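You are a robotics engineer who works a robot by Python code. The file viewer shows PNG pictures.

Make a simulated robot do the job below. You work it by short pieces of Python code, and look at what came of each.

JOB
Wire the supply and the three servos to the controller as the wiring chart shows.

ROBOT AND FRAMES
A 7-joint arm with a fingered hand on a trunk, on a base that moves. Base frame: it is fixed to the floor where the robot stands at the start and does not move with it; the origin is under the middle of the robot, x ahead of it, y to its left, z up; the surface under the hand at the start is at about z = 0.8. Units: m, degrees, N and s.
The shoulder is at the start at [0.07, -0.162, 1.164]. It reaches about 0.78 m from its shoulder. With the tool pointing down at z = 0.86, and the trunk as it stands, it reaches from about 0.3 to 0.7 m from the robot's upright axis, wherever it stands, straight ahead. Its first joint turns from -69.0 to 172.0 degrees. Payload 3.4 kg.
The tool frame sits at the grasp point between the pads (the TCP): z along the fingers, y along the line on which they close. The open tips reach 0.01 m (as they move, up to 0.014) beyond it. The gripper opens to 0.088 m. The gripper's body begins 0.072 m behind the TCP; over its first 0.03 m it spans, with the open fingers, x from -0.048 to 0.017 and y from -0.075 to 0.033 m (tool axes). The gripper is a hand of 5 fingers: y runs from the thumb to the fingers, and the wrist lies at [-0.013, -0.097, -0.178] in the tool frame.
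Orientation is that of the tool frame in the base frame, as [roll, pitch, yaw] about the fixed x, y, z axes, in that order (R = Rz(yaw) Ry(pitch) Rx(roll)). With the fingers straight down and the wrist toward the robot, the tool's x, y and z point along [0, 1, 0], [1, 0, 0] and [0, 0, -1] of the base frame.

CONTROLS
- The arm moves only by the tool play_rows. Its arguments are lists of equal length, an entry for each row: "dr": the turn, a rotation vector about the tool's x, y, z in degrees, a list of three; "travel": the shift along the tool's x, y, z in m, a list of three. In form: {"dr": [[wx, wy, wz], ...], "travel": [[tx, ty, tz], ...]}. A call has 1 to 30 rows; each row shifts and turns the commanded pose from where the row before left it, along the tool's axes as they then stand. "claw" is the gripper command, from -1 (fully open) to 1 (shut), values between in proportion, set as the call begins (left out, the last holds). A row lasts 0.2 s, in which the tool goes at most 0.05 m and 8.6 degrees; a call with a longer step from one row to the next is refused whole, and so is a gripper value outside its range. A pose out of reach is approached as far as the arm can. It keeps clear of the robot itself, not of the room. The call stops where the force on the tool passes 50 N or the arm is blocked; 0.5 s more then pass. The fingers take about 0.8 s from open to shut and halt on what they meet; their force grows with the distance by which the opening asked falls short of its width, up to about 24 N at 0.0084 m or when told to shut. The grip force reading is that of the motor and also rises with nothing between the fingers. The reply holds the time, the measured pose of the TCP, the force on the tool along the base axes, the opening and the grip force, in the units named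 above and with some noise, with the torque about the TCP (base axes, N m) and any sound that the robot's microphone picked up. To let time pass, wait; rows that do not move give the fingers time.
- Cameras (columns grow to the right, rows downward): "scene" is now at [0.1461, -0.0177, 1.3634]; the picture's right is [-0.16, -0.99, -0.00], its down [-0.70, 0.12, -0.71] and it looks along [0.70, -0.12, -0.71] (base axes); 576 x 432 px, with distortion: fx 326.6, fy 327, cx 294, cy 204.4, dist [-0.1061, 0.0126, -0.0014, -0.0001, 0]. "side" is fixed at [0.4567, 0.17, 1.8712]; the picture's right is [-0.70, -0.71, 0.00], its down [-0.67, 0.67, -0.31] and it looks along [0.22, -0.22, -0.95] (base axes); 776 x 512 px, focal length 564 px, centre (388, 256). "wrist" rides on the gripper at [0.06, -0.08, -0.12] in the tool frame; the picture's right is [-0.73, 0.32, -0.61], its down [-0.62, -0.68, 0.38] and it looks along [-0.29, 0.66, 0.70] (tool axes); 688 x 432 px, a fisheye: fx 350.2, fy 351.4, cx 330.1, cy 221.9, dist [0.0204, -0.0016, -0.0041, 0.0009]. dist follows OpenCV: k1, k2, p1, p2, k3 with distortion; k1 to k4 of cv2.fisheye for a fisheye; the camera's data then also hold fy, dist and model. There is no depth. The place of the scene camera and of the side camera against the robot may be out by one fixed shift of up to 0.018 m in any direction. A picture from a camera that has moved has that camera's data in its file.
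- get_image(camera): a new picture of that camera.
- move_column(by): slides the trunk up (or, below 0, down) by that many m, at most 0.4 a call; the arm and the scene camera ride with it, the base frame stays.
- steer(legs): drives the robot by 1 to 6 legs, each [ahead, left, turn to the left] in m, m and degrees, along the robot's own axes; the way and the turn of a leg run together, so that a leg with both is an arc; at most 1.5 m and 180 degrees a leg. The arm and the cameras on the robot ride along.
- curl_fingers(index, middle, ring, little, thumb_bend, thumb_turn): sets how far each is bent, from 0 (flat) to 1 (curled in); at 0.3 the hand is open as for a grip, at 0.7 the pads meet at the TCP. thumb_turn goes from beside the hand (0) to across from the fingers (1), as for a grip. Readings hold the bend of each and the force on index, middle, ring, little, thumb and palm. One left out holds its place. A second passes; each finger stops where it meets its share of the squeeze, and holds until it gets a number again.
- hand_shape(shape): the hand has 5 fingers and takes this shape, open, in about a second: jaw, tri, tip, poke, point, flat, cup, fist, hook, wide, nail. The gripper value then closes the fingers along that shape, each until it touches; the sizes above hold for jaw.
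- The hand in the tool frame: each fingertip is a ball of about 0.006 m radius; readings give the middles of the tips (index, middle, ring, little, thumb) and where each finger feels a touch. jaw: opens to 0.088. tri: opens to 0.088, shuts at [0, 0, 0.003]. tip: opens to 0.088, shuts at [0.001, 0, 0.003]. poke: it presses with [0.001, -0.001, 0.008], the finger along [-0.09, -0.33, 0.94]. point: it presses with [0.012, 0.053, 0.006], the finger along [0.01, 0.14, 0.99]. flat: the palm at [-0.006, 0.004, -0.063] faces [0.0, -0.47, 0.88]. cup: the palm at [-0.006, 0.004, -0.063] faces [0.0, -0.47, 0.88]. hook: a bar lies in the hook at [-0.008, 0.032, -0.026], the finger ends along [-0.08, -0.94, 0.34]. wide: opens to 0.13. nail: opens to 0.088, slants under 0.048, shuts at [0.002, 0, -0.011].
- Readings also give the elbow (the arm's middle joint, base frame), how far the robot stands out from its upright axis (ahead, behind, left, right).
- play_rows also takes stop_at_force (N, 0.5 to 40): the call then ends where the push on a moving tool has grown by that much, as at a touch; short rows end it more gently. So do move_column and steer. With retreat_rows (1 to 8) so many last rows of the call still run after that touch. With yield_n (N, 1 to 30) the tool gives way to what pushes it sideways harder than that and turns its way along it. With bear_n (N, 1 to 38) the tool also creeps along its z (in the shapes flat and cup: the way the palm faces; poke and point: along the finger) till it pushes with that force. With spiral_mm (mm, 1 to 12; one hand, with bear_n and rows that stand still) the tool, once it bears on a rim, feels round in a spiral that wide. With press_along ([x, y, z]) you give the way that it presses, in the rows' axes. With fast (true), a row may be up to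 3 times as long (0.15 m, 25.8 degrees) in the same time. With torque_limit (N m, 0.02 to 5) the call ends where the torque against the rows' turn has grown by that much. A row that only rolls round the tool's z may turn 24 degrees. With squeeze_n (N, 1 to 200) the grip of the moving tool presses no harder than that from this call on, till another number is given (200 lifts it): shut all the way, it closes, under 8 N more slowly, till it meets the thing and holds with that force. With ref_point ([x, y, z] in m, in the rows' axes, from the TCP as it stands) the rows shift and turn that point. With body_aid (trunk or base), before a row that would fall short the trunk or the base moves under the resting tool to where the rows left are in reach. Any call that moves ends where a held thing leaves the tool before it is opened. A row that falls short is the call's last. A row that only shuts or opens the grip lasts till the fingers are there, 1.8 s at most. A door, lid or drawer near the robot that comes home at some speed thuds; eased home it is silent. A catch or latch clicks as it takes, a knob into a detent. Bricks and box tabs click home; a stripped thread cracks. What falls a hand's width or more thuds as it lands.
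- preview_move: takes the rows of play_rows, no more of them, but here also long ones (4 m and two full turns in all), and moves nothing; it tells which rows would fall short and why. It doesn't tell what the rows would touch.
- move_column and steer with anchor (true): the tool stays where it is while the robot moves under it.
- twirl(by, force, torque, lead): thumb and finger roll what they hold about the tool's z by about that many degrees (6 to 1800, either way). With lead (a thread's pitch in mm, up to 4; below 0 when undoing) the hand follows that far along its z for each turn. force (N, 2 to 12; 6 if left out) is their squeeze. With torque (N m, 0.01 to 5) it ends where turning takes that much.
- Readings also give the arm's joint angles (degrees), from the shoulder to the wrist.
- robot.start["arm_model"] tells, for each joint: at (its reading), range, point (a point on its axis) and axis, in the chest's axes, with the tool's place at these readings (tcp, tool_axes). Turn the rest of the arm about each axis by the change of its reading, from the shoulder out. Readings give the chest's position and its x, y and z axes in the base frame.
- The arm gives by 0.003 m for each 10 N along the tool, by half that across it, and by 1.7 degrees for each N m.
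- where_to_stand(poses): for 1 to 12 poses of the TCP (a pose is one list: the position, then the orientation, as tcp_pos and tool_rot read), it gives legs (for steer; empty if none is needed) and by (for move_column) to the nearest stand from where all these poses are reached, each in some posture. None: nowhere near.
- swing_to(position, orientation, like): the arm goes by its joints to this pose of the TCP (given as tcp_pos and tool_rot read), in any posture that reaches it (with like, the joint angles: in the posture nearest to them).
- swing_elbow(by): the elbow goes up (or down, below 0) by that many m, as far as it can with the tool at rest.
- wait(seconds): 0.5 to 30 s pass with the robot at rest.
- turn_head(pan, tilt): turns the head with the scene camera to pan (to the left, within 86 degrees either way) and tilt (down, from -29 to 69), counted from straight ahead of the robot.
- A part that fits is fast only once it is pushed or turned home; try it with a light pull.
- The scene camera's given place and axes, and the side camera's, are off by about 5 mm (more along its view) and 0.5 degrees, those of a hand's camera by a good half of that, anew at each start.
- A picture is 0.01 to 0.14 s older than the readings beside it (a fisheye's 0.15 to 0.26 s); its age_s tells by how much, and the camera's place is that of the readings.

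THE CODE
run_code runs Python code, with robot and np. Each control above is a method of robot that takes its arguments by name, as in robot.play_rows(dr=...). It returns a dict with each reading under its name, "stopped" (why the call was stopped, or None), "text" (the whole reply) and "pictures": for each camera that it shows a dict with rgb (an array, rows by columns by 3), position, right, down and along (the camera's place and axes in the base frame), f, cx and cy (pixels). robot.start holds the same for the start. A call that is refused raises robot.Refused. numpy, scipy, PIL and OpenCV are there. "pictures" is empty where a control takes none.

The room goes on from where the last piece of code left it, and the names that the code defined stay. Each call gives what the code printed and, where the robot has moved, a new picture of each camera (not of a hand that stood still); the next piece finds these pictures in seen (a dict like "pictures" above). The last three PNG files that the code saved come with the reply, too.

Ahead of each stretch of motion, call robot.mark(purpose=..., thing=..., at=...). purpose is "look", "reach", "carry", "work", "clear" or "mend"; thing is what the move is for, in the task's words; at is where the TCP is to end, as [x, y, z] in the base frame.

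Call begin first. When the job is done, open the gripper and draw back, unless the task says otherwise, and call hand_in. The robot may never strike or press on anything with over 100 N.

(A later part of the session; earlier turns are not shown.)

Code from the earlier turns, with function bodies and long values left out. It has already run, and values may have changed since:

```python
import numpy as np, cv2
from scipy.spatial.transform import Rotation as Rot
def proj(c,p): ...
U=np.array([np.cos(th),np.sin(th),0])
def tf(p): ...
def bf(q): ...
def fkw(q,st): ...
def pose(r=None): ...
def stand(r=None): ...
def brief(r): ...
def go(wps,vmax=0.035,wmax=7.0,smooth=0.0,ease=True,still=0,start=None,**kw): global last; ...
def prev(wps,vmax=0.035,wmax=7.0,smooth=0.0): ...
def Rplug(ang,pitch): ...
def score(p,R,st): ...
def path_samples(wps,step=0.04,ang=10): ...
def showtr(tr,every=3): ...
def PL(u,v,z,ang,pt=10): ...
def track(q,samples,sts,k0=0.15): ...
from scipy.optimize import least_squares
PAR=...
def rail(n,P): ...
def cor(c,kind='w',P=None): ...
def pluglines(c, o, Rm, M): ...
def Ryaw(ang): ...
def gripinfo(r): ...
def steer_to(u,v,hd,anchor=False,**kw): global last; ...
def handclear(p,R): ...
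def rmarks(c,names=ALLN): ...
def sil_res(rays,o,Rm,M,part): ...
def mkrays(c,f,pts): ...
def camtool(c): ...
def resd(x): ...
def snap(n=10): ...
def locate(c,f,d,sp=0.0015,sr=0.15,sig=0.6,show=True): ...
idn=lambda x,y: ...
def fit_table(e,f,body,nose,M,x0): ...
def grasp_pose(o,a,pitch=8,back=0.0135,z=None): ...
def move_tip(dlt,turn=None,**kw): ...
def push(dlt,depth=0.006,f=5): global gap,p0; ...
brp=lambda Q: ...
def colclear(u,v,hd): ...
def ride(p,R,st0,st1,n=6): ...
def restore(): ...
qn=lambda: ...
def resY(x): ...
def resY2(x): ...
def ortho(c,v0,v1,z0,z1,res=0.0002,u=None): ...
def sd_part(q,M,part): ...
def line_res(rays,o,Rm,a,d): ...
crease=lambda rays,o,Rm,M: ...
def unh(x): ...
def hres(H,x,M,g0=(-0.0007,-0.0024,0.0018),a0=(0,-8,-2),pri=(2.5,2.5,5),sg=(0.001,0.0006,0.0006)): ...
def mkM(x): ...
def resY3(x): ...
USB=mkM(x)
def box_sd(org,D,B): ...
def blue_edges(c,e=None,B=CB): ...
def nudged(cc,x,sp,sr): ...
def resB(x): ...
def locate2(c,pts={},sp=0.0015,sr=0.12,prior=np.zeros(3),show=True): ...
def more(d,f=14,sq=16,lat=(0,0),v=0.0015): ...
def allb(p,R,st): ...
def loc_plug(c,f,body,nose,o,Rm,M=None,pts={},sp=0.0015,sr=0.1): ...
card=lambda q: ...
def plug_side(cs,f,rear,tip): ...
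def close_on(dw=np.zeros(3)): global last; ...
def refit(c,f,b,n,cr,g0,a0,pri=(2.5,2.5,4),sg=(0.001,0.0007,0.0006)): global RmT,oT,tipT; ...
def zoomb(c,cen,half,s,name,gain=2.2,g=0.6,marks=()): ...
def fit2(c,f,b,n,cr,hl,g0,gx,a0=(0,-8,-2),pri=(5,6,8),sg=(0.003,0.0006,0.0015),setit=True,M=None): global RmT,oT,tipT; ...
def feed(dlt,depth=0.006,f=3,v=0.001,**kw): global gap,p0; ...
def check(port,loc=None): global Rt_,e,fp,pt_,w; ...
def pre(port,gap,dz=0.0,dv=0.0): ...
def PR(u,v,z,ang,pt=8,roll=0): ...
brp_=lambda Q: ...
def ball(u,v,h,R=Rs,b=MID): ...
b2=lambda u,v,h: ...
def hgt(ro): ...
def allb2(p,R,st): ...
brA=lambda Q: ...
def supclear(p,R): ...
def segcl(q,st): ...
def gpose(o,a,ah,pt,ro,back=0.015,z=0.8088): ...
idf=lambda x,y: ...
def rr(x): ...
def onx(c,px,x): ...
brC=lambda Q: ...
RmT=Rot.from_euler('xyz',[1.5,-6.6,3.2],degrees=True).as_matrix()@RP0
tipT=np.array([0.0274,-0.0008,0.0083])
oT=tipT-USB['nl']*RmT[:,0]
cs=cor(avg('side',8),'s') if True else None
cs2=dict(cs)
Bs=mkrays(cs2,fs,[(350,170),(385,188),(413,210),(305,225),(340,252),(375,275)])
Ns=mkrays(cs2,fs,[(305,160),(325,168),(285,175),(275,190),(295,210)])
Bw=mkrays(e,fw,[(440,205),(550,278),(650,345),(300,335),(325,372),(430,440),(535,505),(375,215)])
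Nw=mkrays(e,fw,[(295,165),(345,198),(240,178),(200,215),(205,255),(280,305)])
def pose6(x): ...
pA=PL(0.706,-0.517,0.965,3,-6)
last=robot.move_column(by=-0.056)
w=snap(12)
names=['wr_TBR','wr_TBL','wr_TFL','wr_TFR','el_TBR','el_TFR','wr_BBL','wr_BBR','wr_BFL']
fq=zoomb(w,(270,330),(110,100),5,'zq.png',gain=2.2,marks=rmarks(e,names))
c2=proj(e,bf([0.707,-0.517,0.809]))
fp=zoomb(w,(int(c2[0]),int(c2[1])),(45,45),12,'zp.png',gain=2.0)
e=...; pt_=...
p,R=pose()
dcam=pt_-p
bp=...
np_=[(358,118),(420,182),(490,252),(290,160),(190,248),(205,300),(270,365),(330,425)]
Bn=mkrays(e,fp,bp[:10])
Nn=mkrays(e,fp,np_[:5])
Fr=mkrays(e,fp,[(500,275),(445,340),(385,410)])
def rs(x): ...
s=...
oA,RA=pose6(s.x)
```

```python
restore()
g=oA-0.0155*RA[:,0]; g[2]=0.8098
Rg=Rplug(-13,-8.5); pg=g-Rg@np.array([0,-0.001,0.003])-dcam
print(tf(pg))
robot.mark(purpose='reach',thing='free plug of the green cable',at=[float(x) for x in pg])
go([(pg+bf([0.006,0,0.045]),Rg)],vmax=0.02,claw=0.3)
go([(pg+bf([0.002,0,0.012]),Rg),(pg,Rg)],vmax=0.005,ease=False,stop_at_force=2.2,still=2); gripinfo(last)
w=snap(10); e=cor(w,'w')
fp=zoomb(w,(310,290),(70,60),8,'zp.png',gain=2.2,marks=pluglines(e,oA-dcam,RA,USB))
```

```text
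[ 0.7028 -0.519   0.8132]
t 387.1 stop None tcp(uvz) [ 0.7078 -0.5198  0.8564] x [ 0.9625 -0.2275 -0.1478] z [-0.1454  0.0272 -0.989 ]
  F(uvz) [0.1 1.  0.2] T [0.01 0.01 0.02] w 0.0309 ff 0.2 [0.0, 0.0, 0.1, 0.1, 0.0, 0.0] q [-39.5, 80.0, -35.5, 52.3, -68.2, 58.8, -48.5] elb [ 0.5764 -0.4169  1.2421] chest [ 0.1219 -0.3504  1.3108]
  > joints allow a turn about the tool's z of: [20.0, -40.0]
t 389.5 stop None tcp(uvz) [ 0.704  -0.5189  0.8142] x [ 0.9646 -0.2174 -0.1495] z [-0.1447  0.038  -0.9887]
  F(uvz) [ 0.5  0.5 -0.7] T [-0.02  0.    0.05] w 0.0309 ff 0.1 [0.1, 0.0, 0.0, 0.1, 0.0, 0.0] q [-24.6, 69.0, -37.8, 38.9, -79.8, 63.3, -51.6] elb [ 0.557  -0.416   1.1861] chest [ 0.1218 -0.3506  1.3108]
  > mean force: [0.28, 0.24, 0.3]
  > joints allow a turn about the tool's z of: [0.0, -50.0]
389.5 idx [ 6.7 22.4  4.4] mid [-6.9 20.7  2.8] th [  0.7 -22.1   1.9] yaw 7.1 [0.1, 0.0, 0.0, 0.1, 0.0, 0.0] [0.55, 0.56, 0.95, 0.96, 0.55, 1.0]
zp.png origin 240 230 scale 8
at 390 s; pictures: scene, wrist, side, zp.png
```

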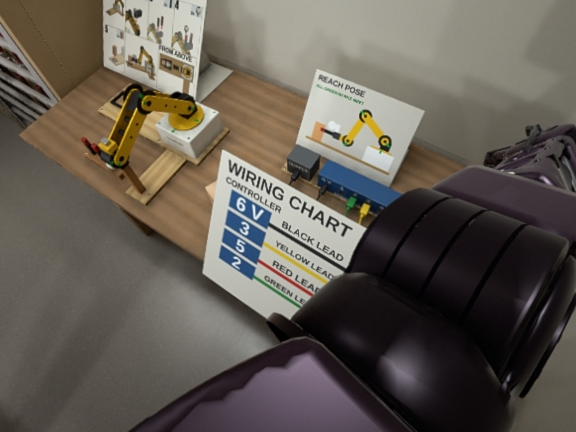

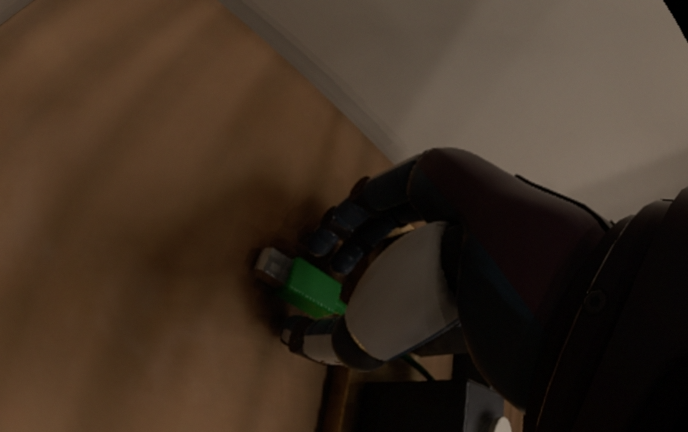

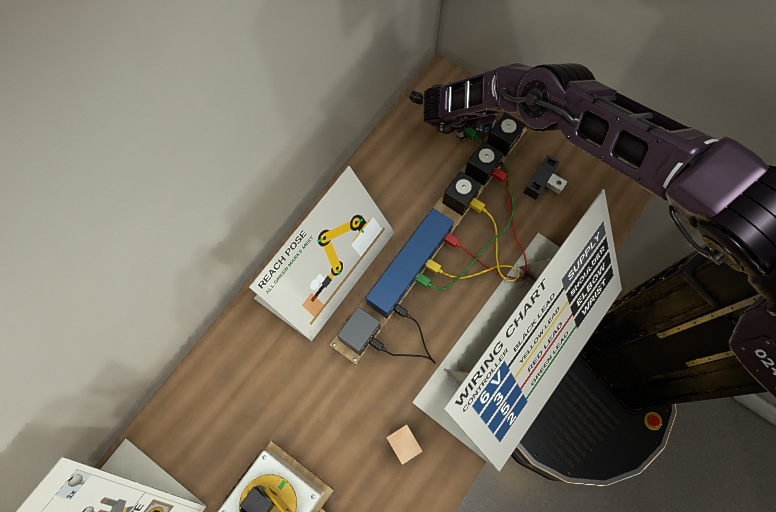

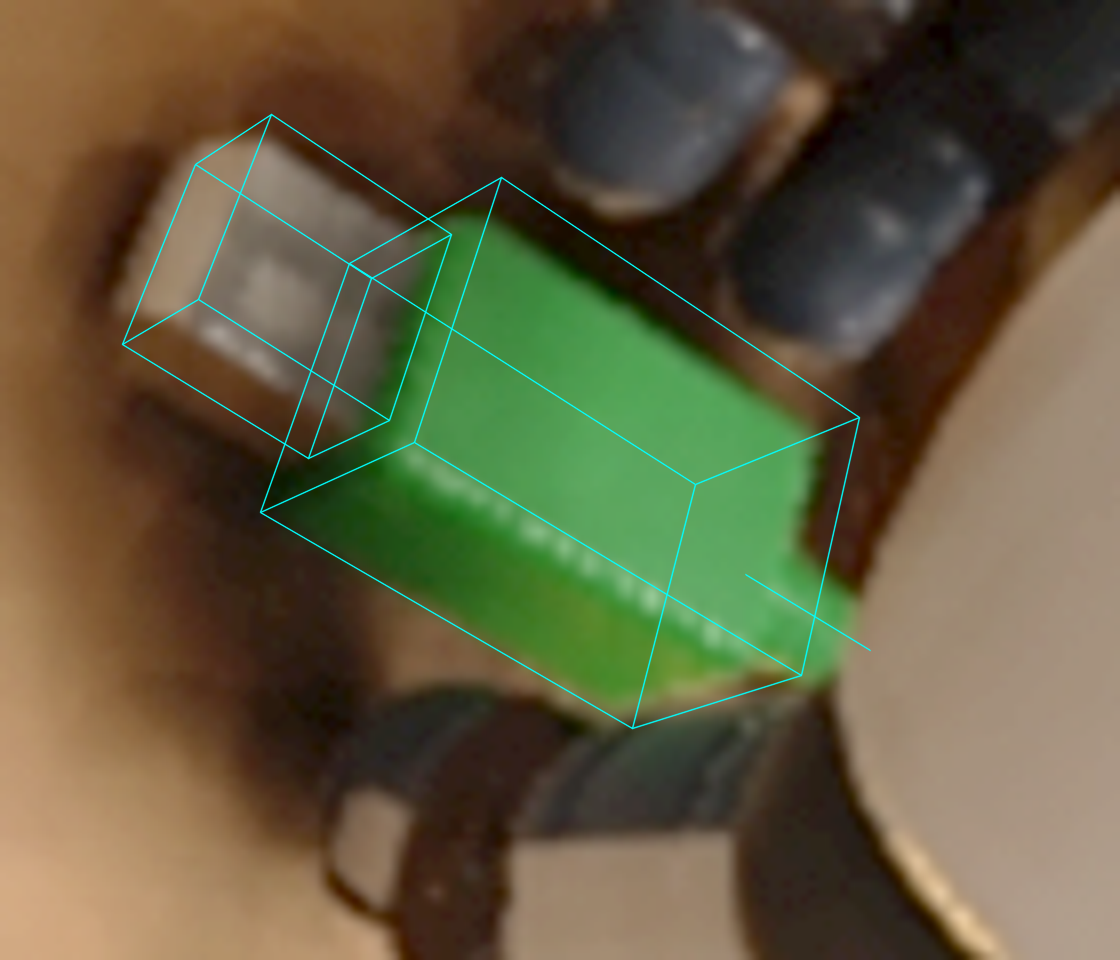

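```python
restore()
print(segcl(qn(),stand()))
close_on(bf([-0.0006,0.0003,-0.001]))
w=snap(12); e=cor(w,'w')
p,R=pose()
fp=zoomb(w,(300,282),(56,46),11,'zp.png',gain=2.2)
```

```text
(np.float64(0.161), np.float64(0.151))
t 391.0 stop None tcp(uvz) [ 0.705  -0.5177  0.8133] x [ 0.9646 -0.2174 -0.1495] z [-0.1447  0.038  -0.9887]
  F(uvz) [-0.3 -0.5  0.4] T [-0.01  0.    0.01] w 0.0134 ff 6.2 [2.7, 3.3, 0.0, 0.0, 6.1, 0.0] q [-24.2, 68.6, -37.9, 38.3, -80.0, 63.3, -51.9] elb [ 0.5566 -0.4175  1.1857] chest [ 0.1217 -0.3506  1.3108]
  > mean force: [0.72, 0.29, 0.49]
  > touch: [[0.0072, 0.0059, 0.0026], [-0.0071, 0.0064, 0.0029], -, -, [0.0011, -0.0104, 0.0018]]
  > joints allow a turn about the tool's z of: [0.0, -50.0]
391.0 idx [ 7.7 10.4  3.4] mid [-6.1 10.6  2.6] th [ -0.4 -15.3   1.7] yaw -0.8 [2.7, 3.3, 0.0, 0.0, 6.1, 0.0] [0.66, 0.66, 0.96, 0.97, 0.62, 1.0]
zp.png origin 244 236 scale 11
at 391 s; pictures: scene, wrist, side, zp.png
```

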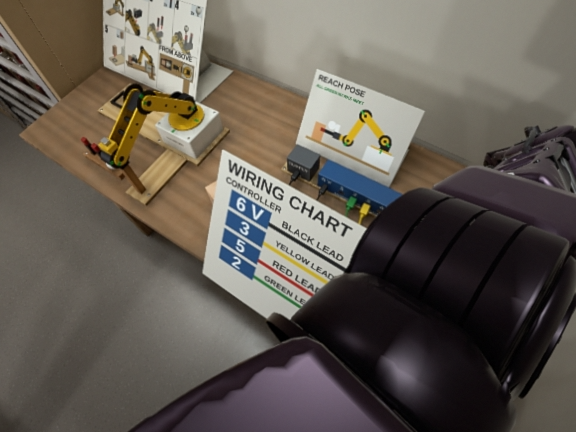

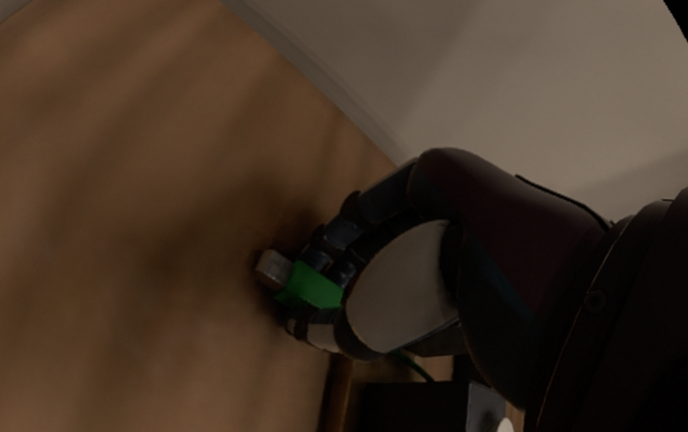

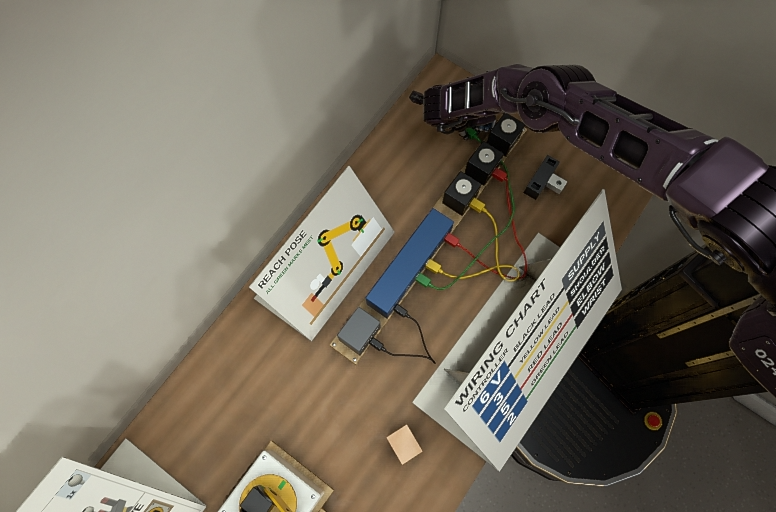

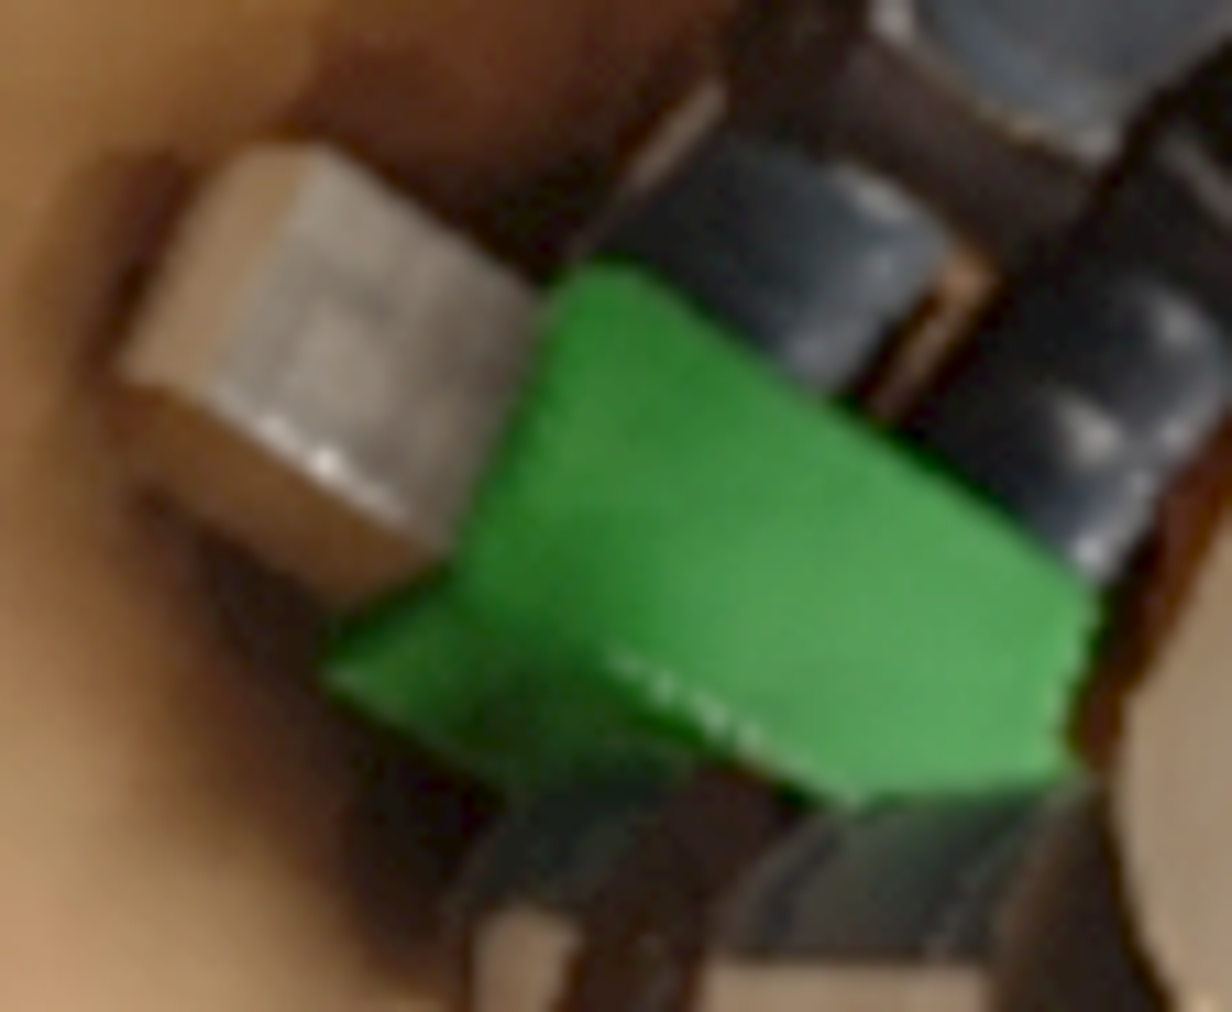

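```python
restore()
b_=[(635,270),(760,352),(900,440),(1020,530),(1098,598),(1078,690),(325,675),(420,735),(570,268)]
n_=[(325,143),(430,220),(530,288),(245,150),(180,255),(120,365),(150,470),(240,540),(325,605)]
cr_=[(300,195),(258,280),(222,360)]
hl_=[(272,428),(325,462),(370,492),(415,525)]
s=fit2(w,fp,b_,n_,cr_,hl_,(0.0005,-0.0023,0.003),0.0145,a0=(0,1.5,0),pri=(4,4,4),sg=(0.002,0.0005,0.0012))
zoomb(w,(300,282),(56,46),11,'zp.png',gain=2.2,marks=pluglines(camtool(w),oT,RmT,USB))
p,R=pose()
pp_,Rp_=pre('pwr',0.016,0.001)
print(tf(pp_),tf(Rp_[:,2]),tf(Rp_[:,0]))
wps=[(p+bf([0,0.001,0.03]),R),(bf([0.697,-0.512,0.885]),Rplug(-12,-4)),(bf([0.66,-0.514,0.908]),Rplug(-10,0)),(bf([0.60,-0.527,0.908]),Rplug(-5,0)),(bf([0.569,-0.537,0.885]),Rp_),(pp_,Rp_)]
sm=path_samples([(p,R)]+wps,0.02,5); trk=track(qn(),sm,stand()); showtr(trk,2)
prev(wps)
```

```text
[14.7 -4.5  3.   1.7 -2.9 -2.8] ± [0.2 0.4 0.7 0.9 0.7 0.6] rms 1.18 grip [ 0.0003 -0.0038  0.0023] tip [ 0.0268 -0.0051  0.0036]
zp.png origin 244 236 scale 11
[ 0.5716 -0.543   0.8366] [ 0.05   -0.0291 -0.9983] [ 0.9975 -0.0478  0.0513]
    0 [-23.  68. -38.  37. -80.  64. -53.] 0.15 17 [ 0.56 -0.42  1.18]
    2 [-34.  76. -36.  49. -73.  60. -49.] 0.15 21 [ 0.57 -0.42  1.23]
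    4 [-47.  88. -38.  64. -63.  49. -42.] 0.165 19 [ 0.59 -0.4   1.28]
    6 [-52.  98. -46.  78. -56.  35. -37.] 0.191 14 [ 0.6  -0.37  1.31]
    8 [-54. 104. -51.  90. -61.  24. -26.] 0.226 12 [ 0.6  -0.34  1.33]
    10 [-62. 107. -49.  98. -77.  16.  -9.] 0.201 4 [ 0.6  -0.33  1.33]
    12 [ -63.  107.  -50.  106. -111.   15.   24.] 0.168 3 [ 0.6  -0.33  1.33]
    14 [ -52.   98.  -53.  109. -131.   30.   40.] 0.125 14 [ 0.6  -0.37  1.31]
    16 [ -49.   90.  -52.  103. -127.   35.   31.] 0.131 17 [ 0.59 -0.4   1.28]
    17 [ -46.   86.  -51.   99. -126.   37.   27.] 0.134 20 [ 0.59 -0.41  1.27]
9 every row is in reach
fingertips at the last pose, as now bent (base frame): [[0.661, -0.451, 0.834], [0.647, -0.452, 0.834], [0.628, -0.437, 0.883], [0.619, -0.437, 0.888], [0.651, -0.428, 0.834]]
at 391 s; pictures: scene, wrist, side, zp.png
```

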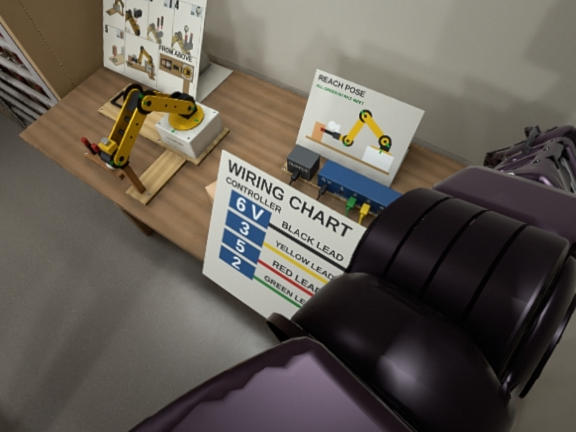

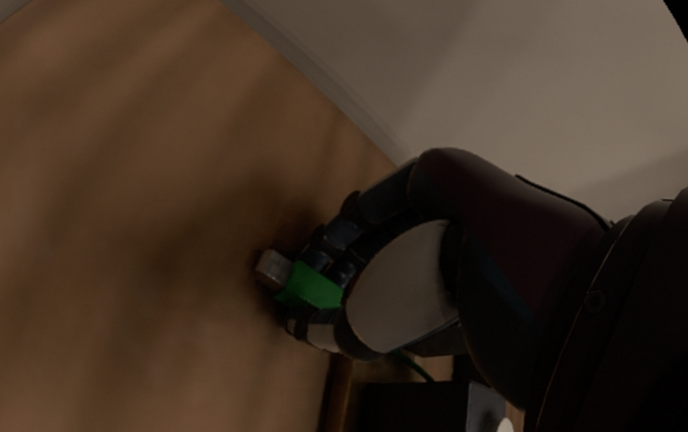

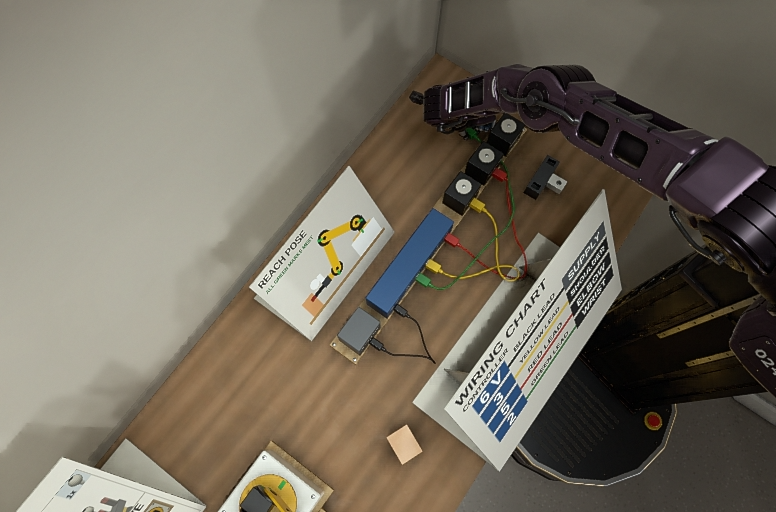

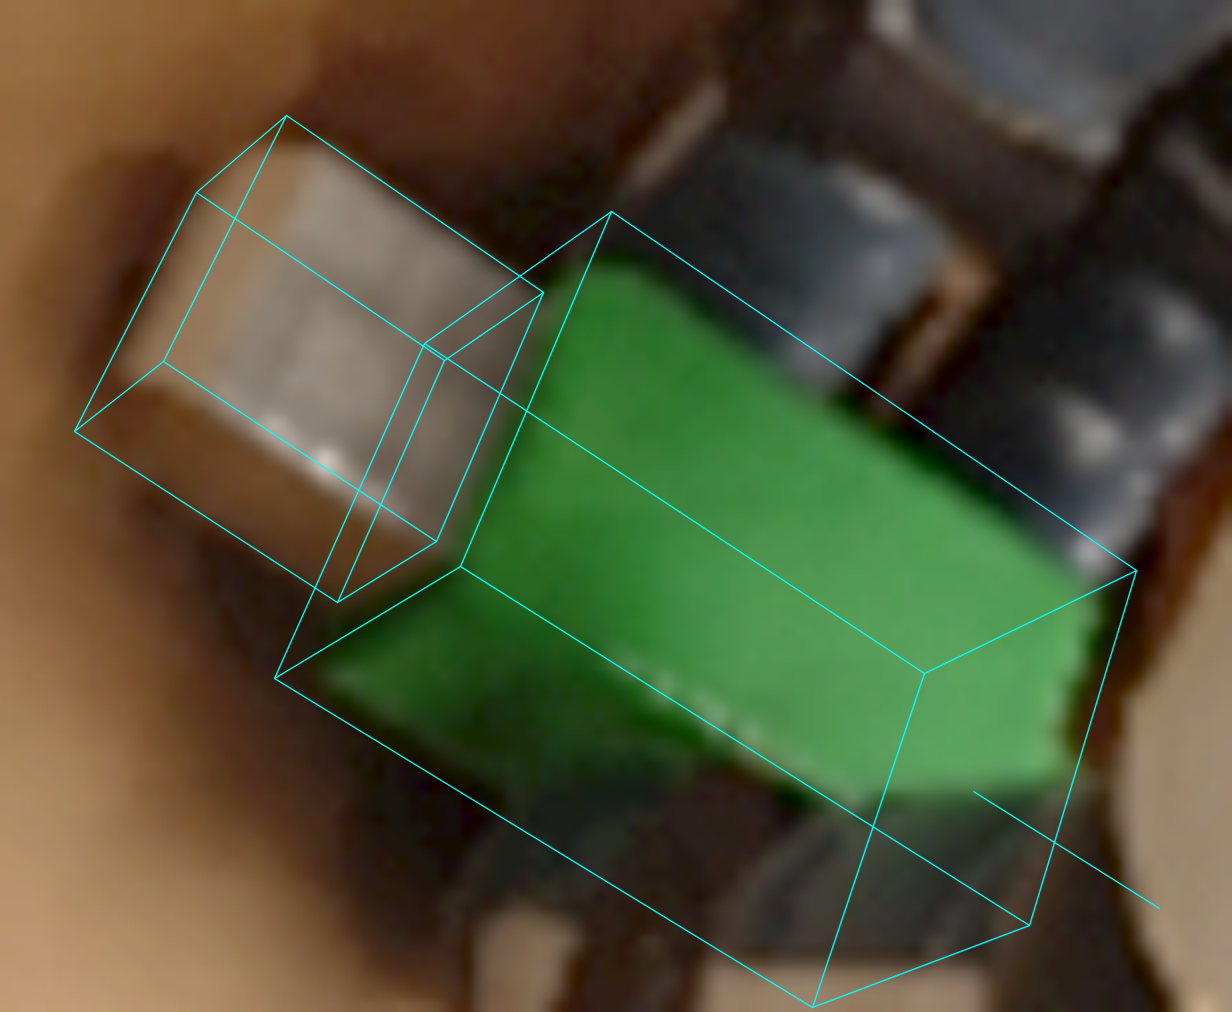

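```python
restore()
pp_,Rp_=pre('pwr',0.016,0.008)
robot.mark(purpose='carry',thing='green plug to the wrist servo socket',at=[float(x) for x in pp_])
wps=[(p+bf([0,0.001,0.03]),R),(bf([0.697,-0.512,0.885]),Rplug(-12,-4)),(bf([0.66,-0.514,0.908]),Rplug(-10,0)),(bf([0.60,-0.527,0.908]),Rplug(-5,0)),(bf([0.570,-0.538,0.885]),Rp_),(pp_,Rp_)]
go(wps,vmax=0.016,wmax=4,smooth=0.015,still=2,squeeze_n=12); gripinfo(last)
w=snap(12); e=cor(w,'w')
names=['wr_TBR','wr_TBL','wr_TFL','wr_TFR','el_TBR','el_TFR','el_TFL','el_TBL','wr_BFL','wr_BFR','wr_BBL','el_BFR']
fq=zoomb(w,(230,290),(130,125),4,'zq.png',gain=2.4,marks=rmarks(w,names))
for n_ in names: print(n_,((np.array(proj(e,rail(n_,PAR)))-[100,165])*4).round(0))
fp=zoomb(w,(300,282),(56,46),11,'zp.png',gain=2.2)
```

```text
t 395.1 stop None tcp(uvz) [ 0.5696 -0.5433  0.8436] x [ 0.9971 -0.0523  0.0558] z [ 0.054  -0.036  -0.9979]
  F(uvz) [ 0.4  0.  -0.8] T [ 0.04 -0.03  0.  ] w 0.0116 ff 8.2 [3.4, 3.7, 0.0, 0.0, 7.1, 0.0] q [-43.3, 87.5, -55.7, 100.2, -126.8, 36.3, 29.8] elb [ 0.5849 -0.4082  1.2756] chest [ 0.1212 -0.3501  1.3151]
  > mean force: [0.17, 0.05, -0.71]
  > touch: [[0.0072, 0.0063, 0.0028], [-0.0065, 0.0062, 0.0033], -, -, [0.0006, -0.01, 0.0015]]
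  > joints allow a turn about the tool's z of: [290.0, -30.0]
395.1 idx [ 7.7 10.4  3.4] mid [-6.1 10.6  2.6] th [  0.4 -15.2   1.3] yaw -0.8 [3.4, 3.7, 0.0, 0.0, 7.1, 0.0] [0.67, 0.66, 1.0, 1.0, 0.62, 1.0]
zq.png origin 100 165 scale 4
wr_TBR [ 314. -276.]
wr_TBL [-77.  83.]
wr_TFL [426. 448.]
wr_TFR [693.   5.]
el_TBR [-306.  346.]
el_TFR [260. 753.]
el_TFL [ -73. 1478.]
el_TBL [-719. 1026.]
wr_BFL [291. 595.]
wr_BFR [510. 227.]
wr_BBL [-76. 337.]
el_BFR [174. 811.]
zp.png origin 244 236 scale 11
at 395 s; pictures: scene, wrist, side, zq.png, zp.png
```

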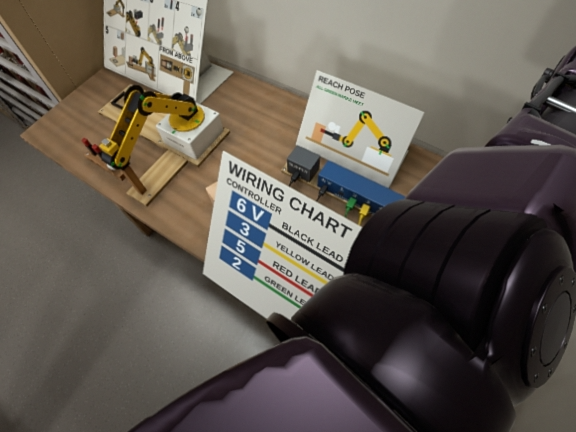

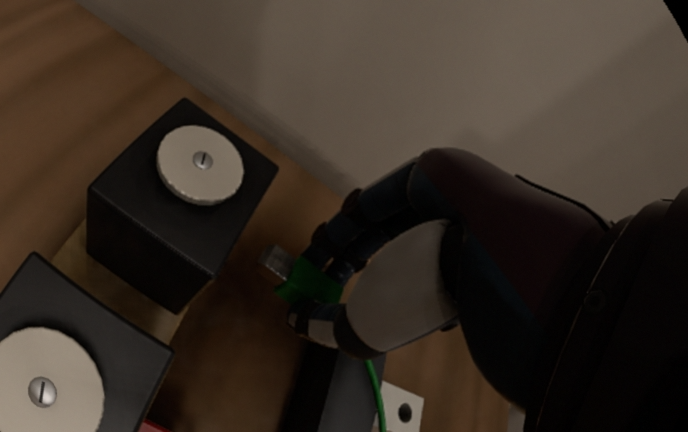

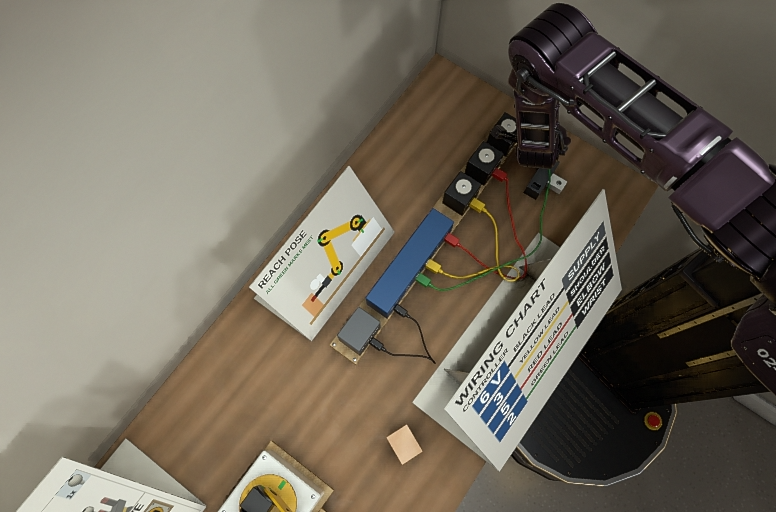

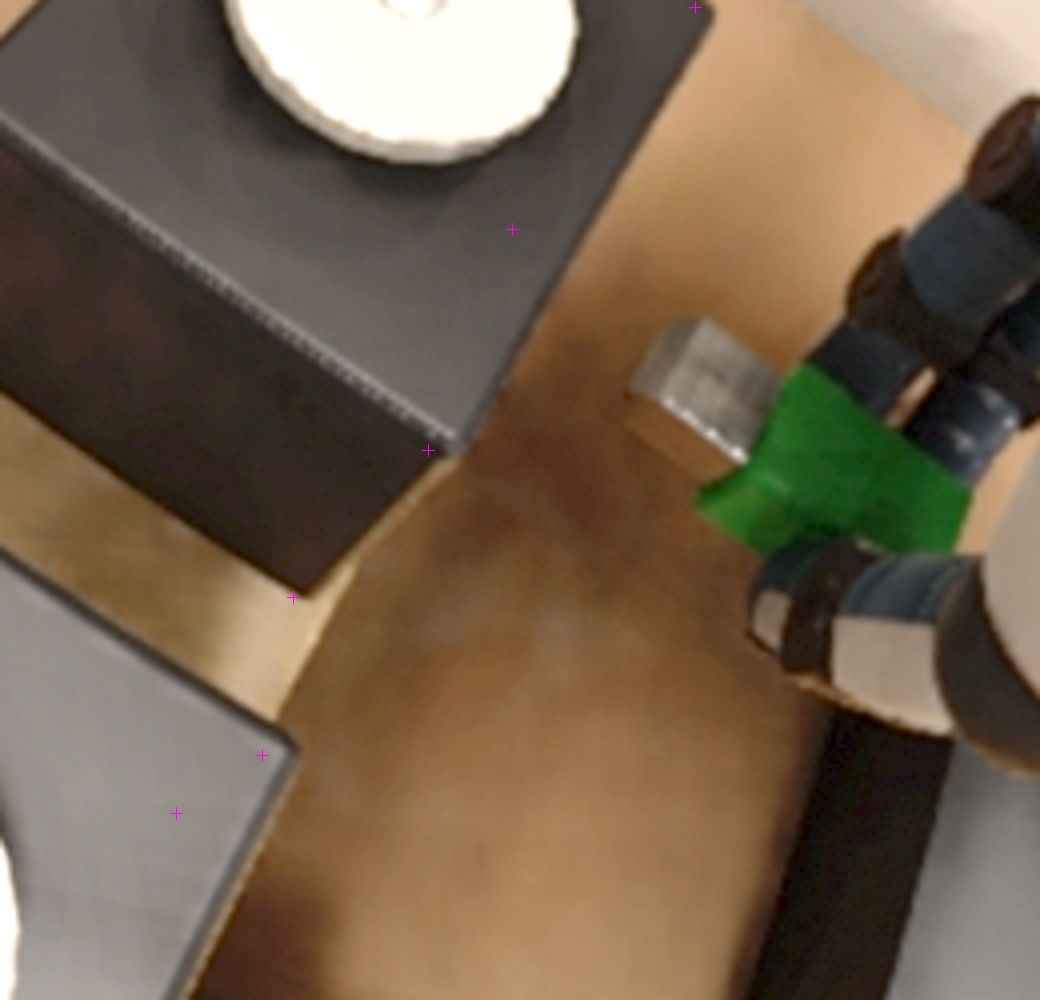

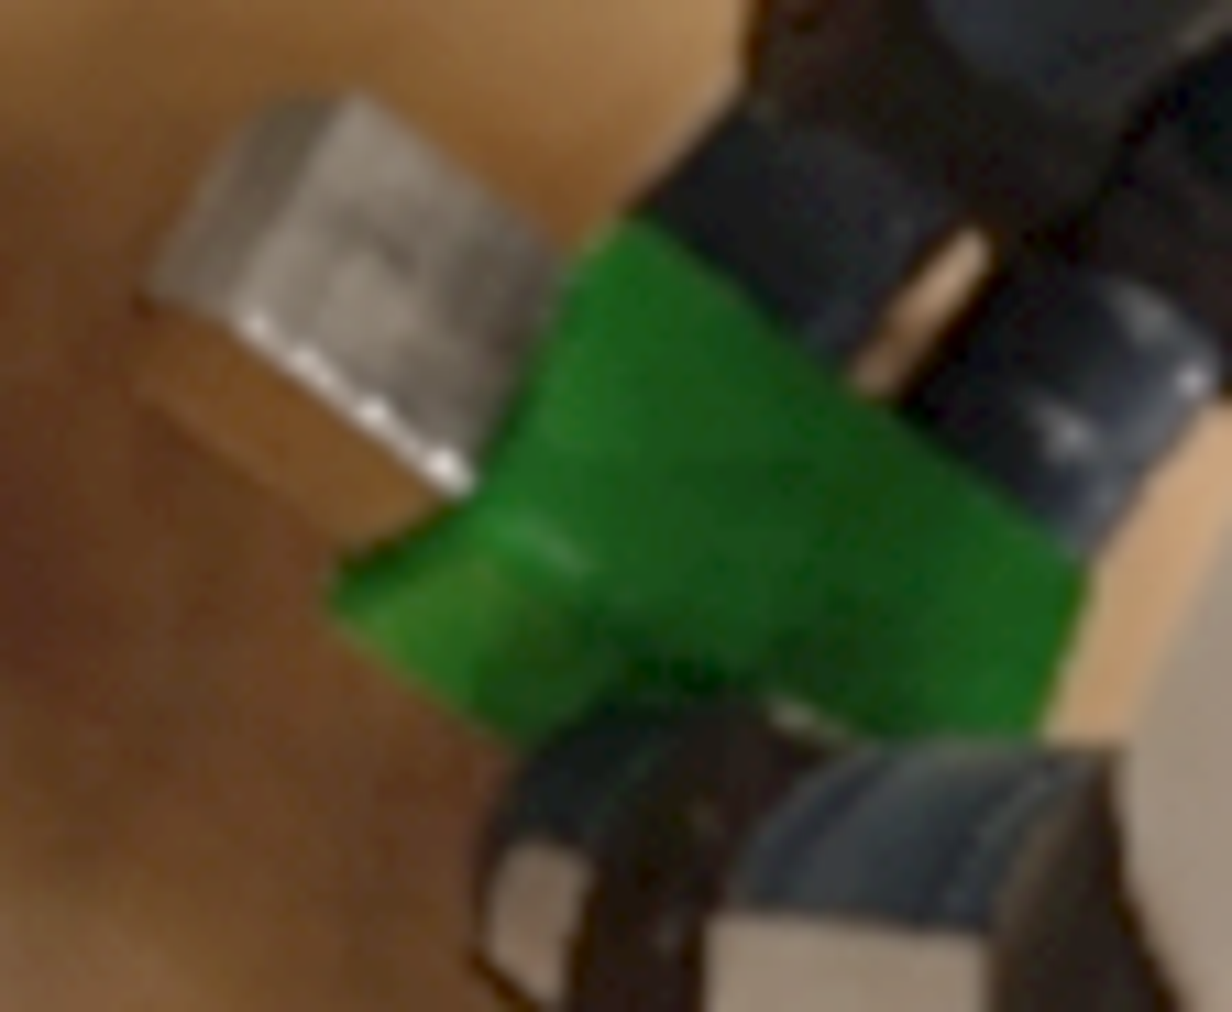

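```python
restore()
b_=[(645,220),(760,305),(900,412),(1020,510),(1088,572),(1065,655),(1045,725),(328,595),(420,675),(505,745),(612,222)]
n_=[(358,92),(455,170),(550,245),(275,100),(210,190),(145,285),(140,392),(240,470),(325,542)]
cr_=[(322,150),(278,222),(245,285)]
hl_=[(255,322),(310,365),(372,412),(445,465)]
s=fit2(w,fp,b_,n_,cr_,hl_,(0.0005,-0.0023,0.003),0.0145,a0=(0,0,0),pri=(5,6,4),sg=(0.002,0.0005,0.0012))
zoomb(w,(300,282),(56,46),11,'zp.png',gain=2.2,marks=pluglines(camtool(w),oT,RmT,USB))
fq=zoomb(w,(155,230),(135,140),4,'zq.png',gain=2.6)
print(PAR)
```

```text
[15.2 -2.3  3.1  5.3 -1.9  0.2] ± [0.2 0.3 0.5 0.8 0.7 0.5] rms 1.01 grip [ 0.0007 -0.0024  0.0026] tip [ 0.0272 -0.0022  0.0034]
zp.png origin 244 236 scale 11
zq.png origin 20 90 scale 4
{'th': np.float64(0.06407650871424349), 'uf': np.float64(0.614415260239812), 'ub': np.float64(0.6621735417279138), 'zb': np.float64(0.8146038067930623), 'ctl_t': np.float64(0.8626340139824115), 'sup_t': np.float64(0.8670392239926927), 'sv_t': np.float64(0.8644737584305084), 'zp': np.float64(0.833092655338966), 'zp6': np.float64(0.8327350637164067), 'zps': np.float64(0.8332119419792646), 'zpv': np.float64(0.8332228339808635), 'sup_L': np.float64(-0.004646417500356044), 'sup_R': np.float64(-0.06849226396327313), 'ctl_L': np.float64(-0.08945058048912577), 'ctl_R': np.float64(-0.3076589523734342), 'sh_L': np.float64(-0.34827646930629713), 'sv_w': np.float64(0.055280207647543364), 'sv_d': np.float64(0.0816870051127742), 'v6': np.float64(-0.11318803526307938), 'v1': np.float64(-0.15263581515416544), 'dv': np.float64(0.03291967345828646), 'wx': np.float64(0.0001361513344760669), 'wy': np.float64(0.001378834816804169), 'wz': np.float64(0.0036602984959986785), 'wa': np.float64(0.14577311151008707), 'wb': np.float64(0.2863943014246313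), 'wc': np.float64(-0.20921717741204962), 'sx': np.float64(-0.007513196889622911), 'sy': np.float64(-0.012441389209421663), 'sz': np.float64(0.008832329163138652), 'sa': np.float64(-0.4447476910284142), 'sb': np.float64(0.2593728489139092), 'sc': np.float64(-0.24574132042176933), 'f_horn0': np.float64(0.6386164629039346), 'f_horn1': np.float64(-0.37568522644821434), 'f_horn2': np.float64(0.8736898373214302), 'f_pose0': np.float64(0.8454122890565431), 'f_pose1': np.float64(-0.24397456746600643), 'f_pose2': np.float64(0.8040953276371934), 'f_foot0': np.float64(0.47176663849087286), 'f_foot1': np.float64(-0.4114274535058388), 'f_foot2': np.float64(0.8031115906095426), 'f_n10': np.float64(0.41187283753309106), 'f_n11': np.float64(-0.4524878112727759), 'f_n12': np.float64(0.8074744323200316), 'f_n20': np.float64(0.37024883872194647), 'f_n21': np.float64(-0.47613397950135117), 'f_n22': np.float64(0.8073214735923878), 'f_r20': np.float64(0.3920983715469376), 'f_r21': np.float64(-0.5136972634999922), 'f_r22': np.float64(0.8076421842574375), 'f_d20': np.float64(0.614043188990065), 'f_d21': np.float64(-0.1843554886124519), 'f_d22': np.float64(0.851492655338966), 'f_d30': np.float64(0.6140800045691782), 'f_d31': np.float64(-0.21767516207073836), 'f_d32': np.float64(0.851492655338966), 'f_d40': np.float64(0.6141168201482915), 'f_d41': np.float64(-0.2513948355290248), 'f_d42': np.float64(0.851492655338966)}
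at 395 s; pictures: zp.png, zq.png
```

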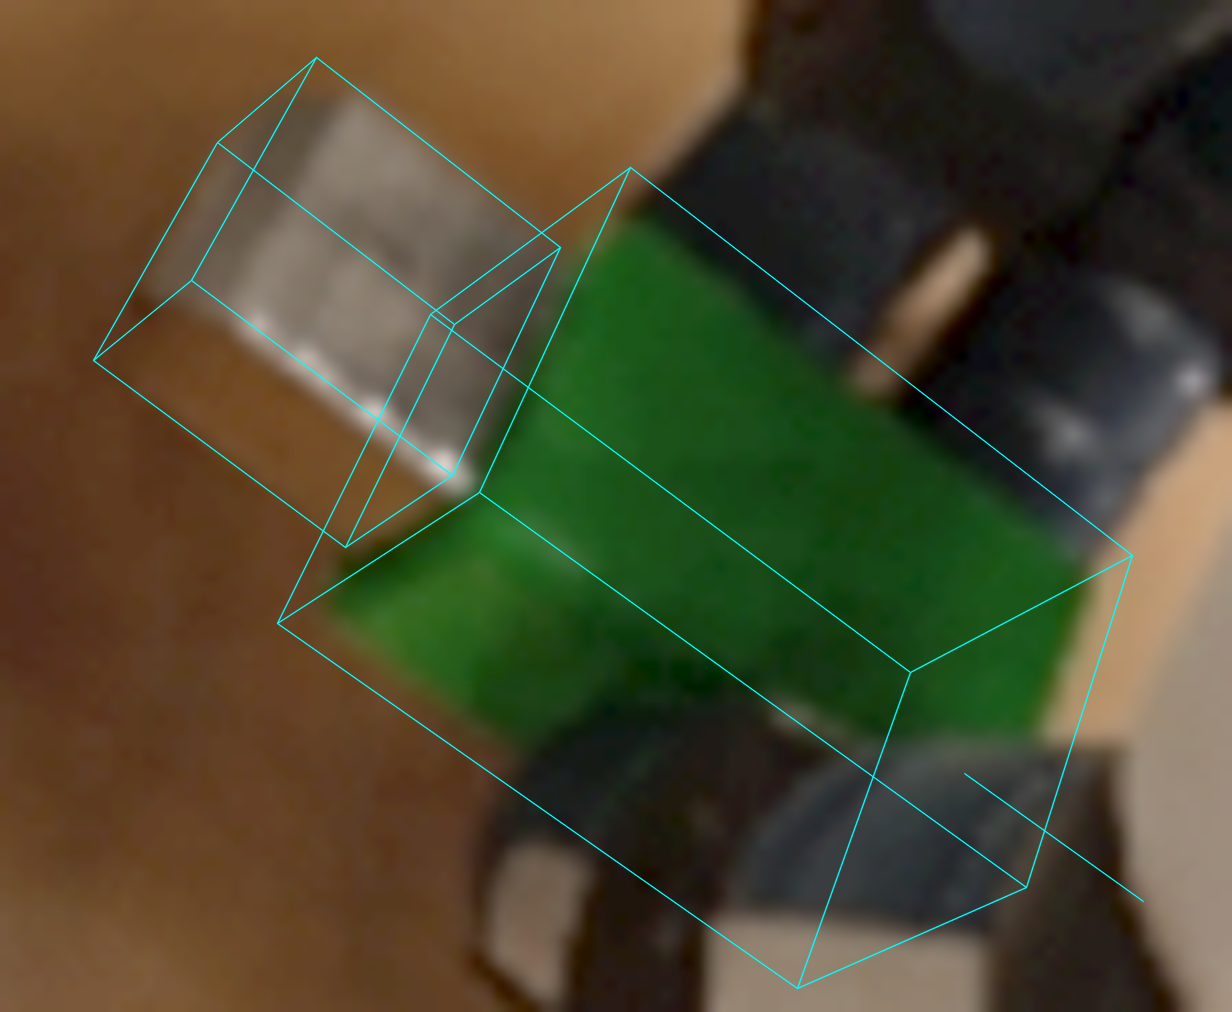

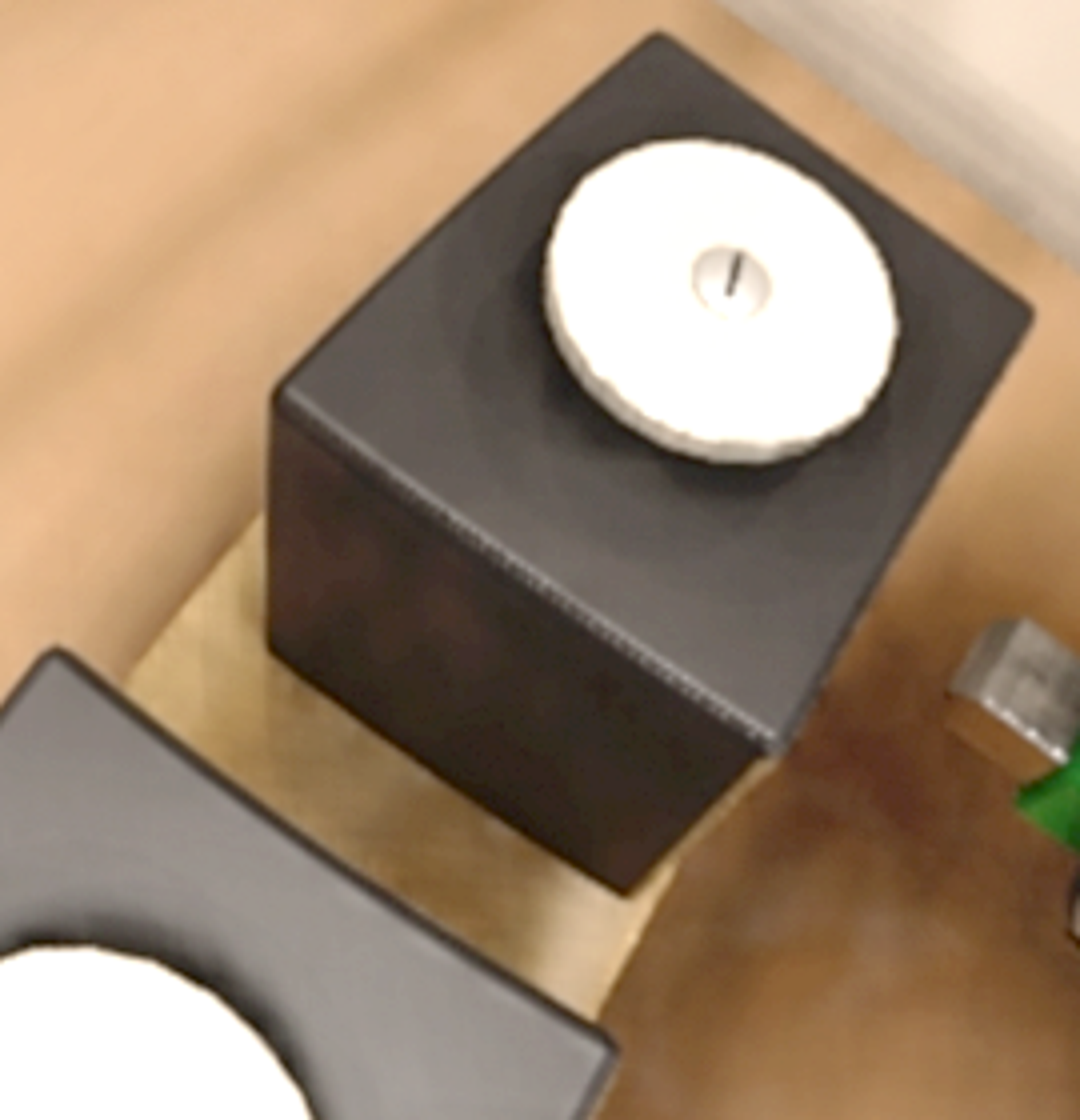

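```python
restore()
e,pt_,Rt_=locate(w,fq,{'wr_TBR':(658,28),'wr_TFR':(1037,314),'wr_TFL':(778,756),'wr_TBL':(272,391),'wr_BBL':(267,648),'wr_BFL':(625,897),'el_TBR':(54,642),'el_TFR':(622,1051)},sp=0.002,sr=0.2)
p,R=pose(); print('cam-reading',tf(pt_-p))
dl=rail('pwr',PAR)-(pt_+Rt_@tipT); print('tip to port',tf(dl)*1e3)
Rw=Rt_@RmT; print('axis',tf(Rw[:,0]),'side',tf(Rw[:,1]))
turn=Ryaw(0)@Rw.T; print(np.degrees(tf(Rot.from_matrix(turn).as_rotvec())))
```

```text
camera shift uvz mm [ 2.28  1.75 -0.04] turn [-0.22  0.08 -0.01] res px [ 0.2  1.1 -0.4 -0.2  0.2 -1.3  1.1 -0.5 -0.  -1.6  2.3  0.1 -1.   2.
 -1.1  0.5]
cam-reading [ 0.0024 -0.0004  0.001 ]
tip to port [15.3161  3.6346 -9.3869]
axis [ 0.9982 -0.0559  0.0222] side [0.0546 0.9969 0.0569]
[-3.2238  1.3629  3.1694]
at 395 s; pictures: none, as the robot has not moved
```

```python
restore()
p,R=pose(); tgt=p+dl-0.005*U
robot.mark(purpose='carry',thing='green plug to the wrist servo socket',at=[float(x) for x in tgt])
move_tip(dl-0.005*U,turn,vmax=0.005,wmax=2,still=3); gripinfo(last)
w=snap(12); e=cor(w,'w')
fp=zoomb(w,(300,282),(56,46),11,'zp.png',gain=2.4,marks=pluglines(camtool(w),oT,RmT,USB))
fq=zoomb(w,(185,215),(135,145),4,'zq.png',gain=2.6)
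```

```text
t 396.6 stop None tcp(uvz) [ 0.5807 -0.5416  0.8366] x [0.9994 0.007  0.0349] z [ 0.0354 -0.0834 -0.9959]
  F(uvz) [-0.7  0.2 -0.5] T [ 0.01  0.01 -0.01] w 0.0116 ff 8.1 [3.3, 3.7, 0.0, 0.0, 7.2, 0.1] q [-40.6, 85.0, -54.4, 96.6, -122.9, 42.0, 20.5] elb [ 0.5817 -0.4127  1.265 ] chest [ 0.1211 -0.3501  1.3151]
  > mean force: [0.12, 0.1, 0.07]
  > touch: [[0.0074, 0.0058, 0.0026], [-0.0067, 0.0059, 0.0034], -, -, [0.0005, -0.01, 0.0018]]
  > joints allow a turn about the tool's z of: [280.0, -30.0]
396.6 idx [ 7.7 10.4  3.4] mid [-6.1 10.6  2.6] th [  0.4 -15.2   1.3] yaw -0.8 [3.3, 3.7, 0.0, 0.0, 7.2, 0.1] [0.67, 0.67, 1.0, 1.0, 0.62, 1.0]
zp.png origin 244 236 scale 11
zq.png origin 50 70 scale 4
at 397 s; pictures: scene, wrist, side, zp.png, zq.png
```

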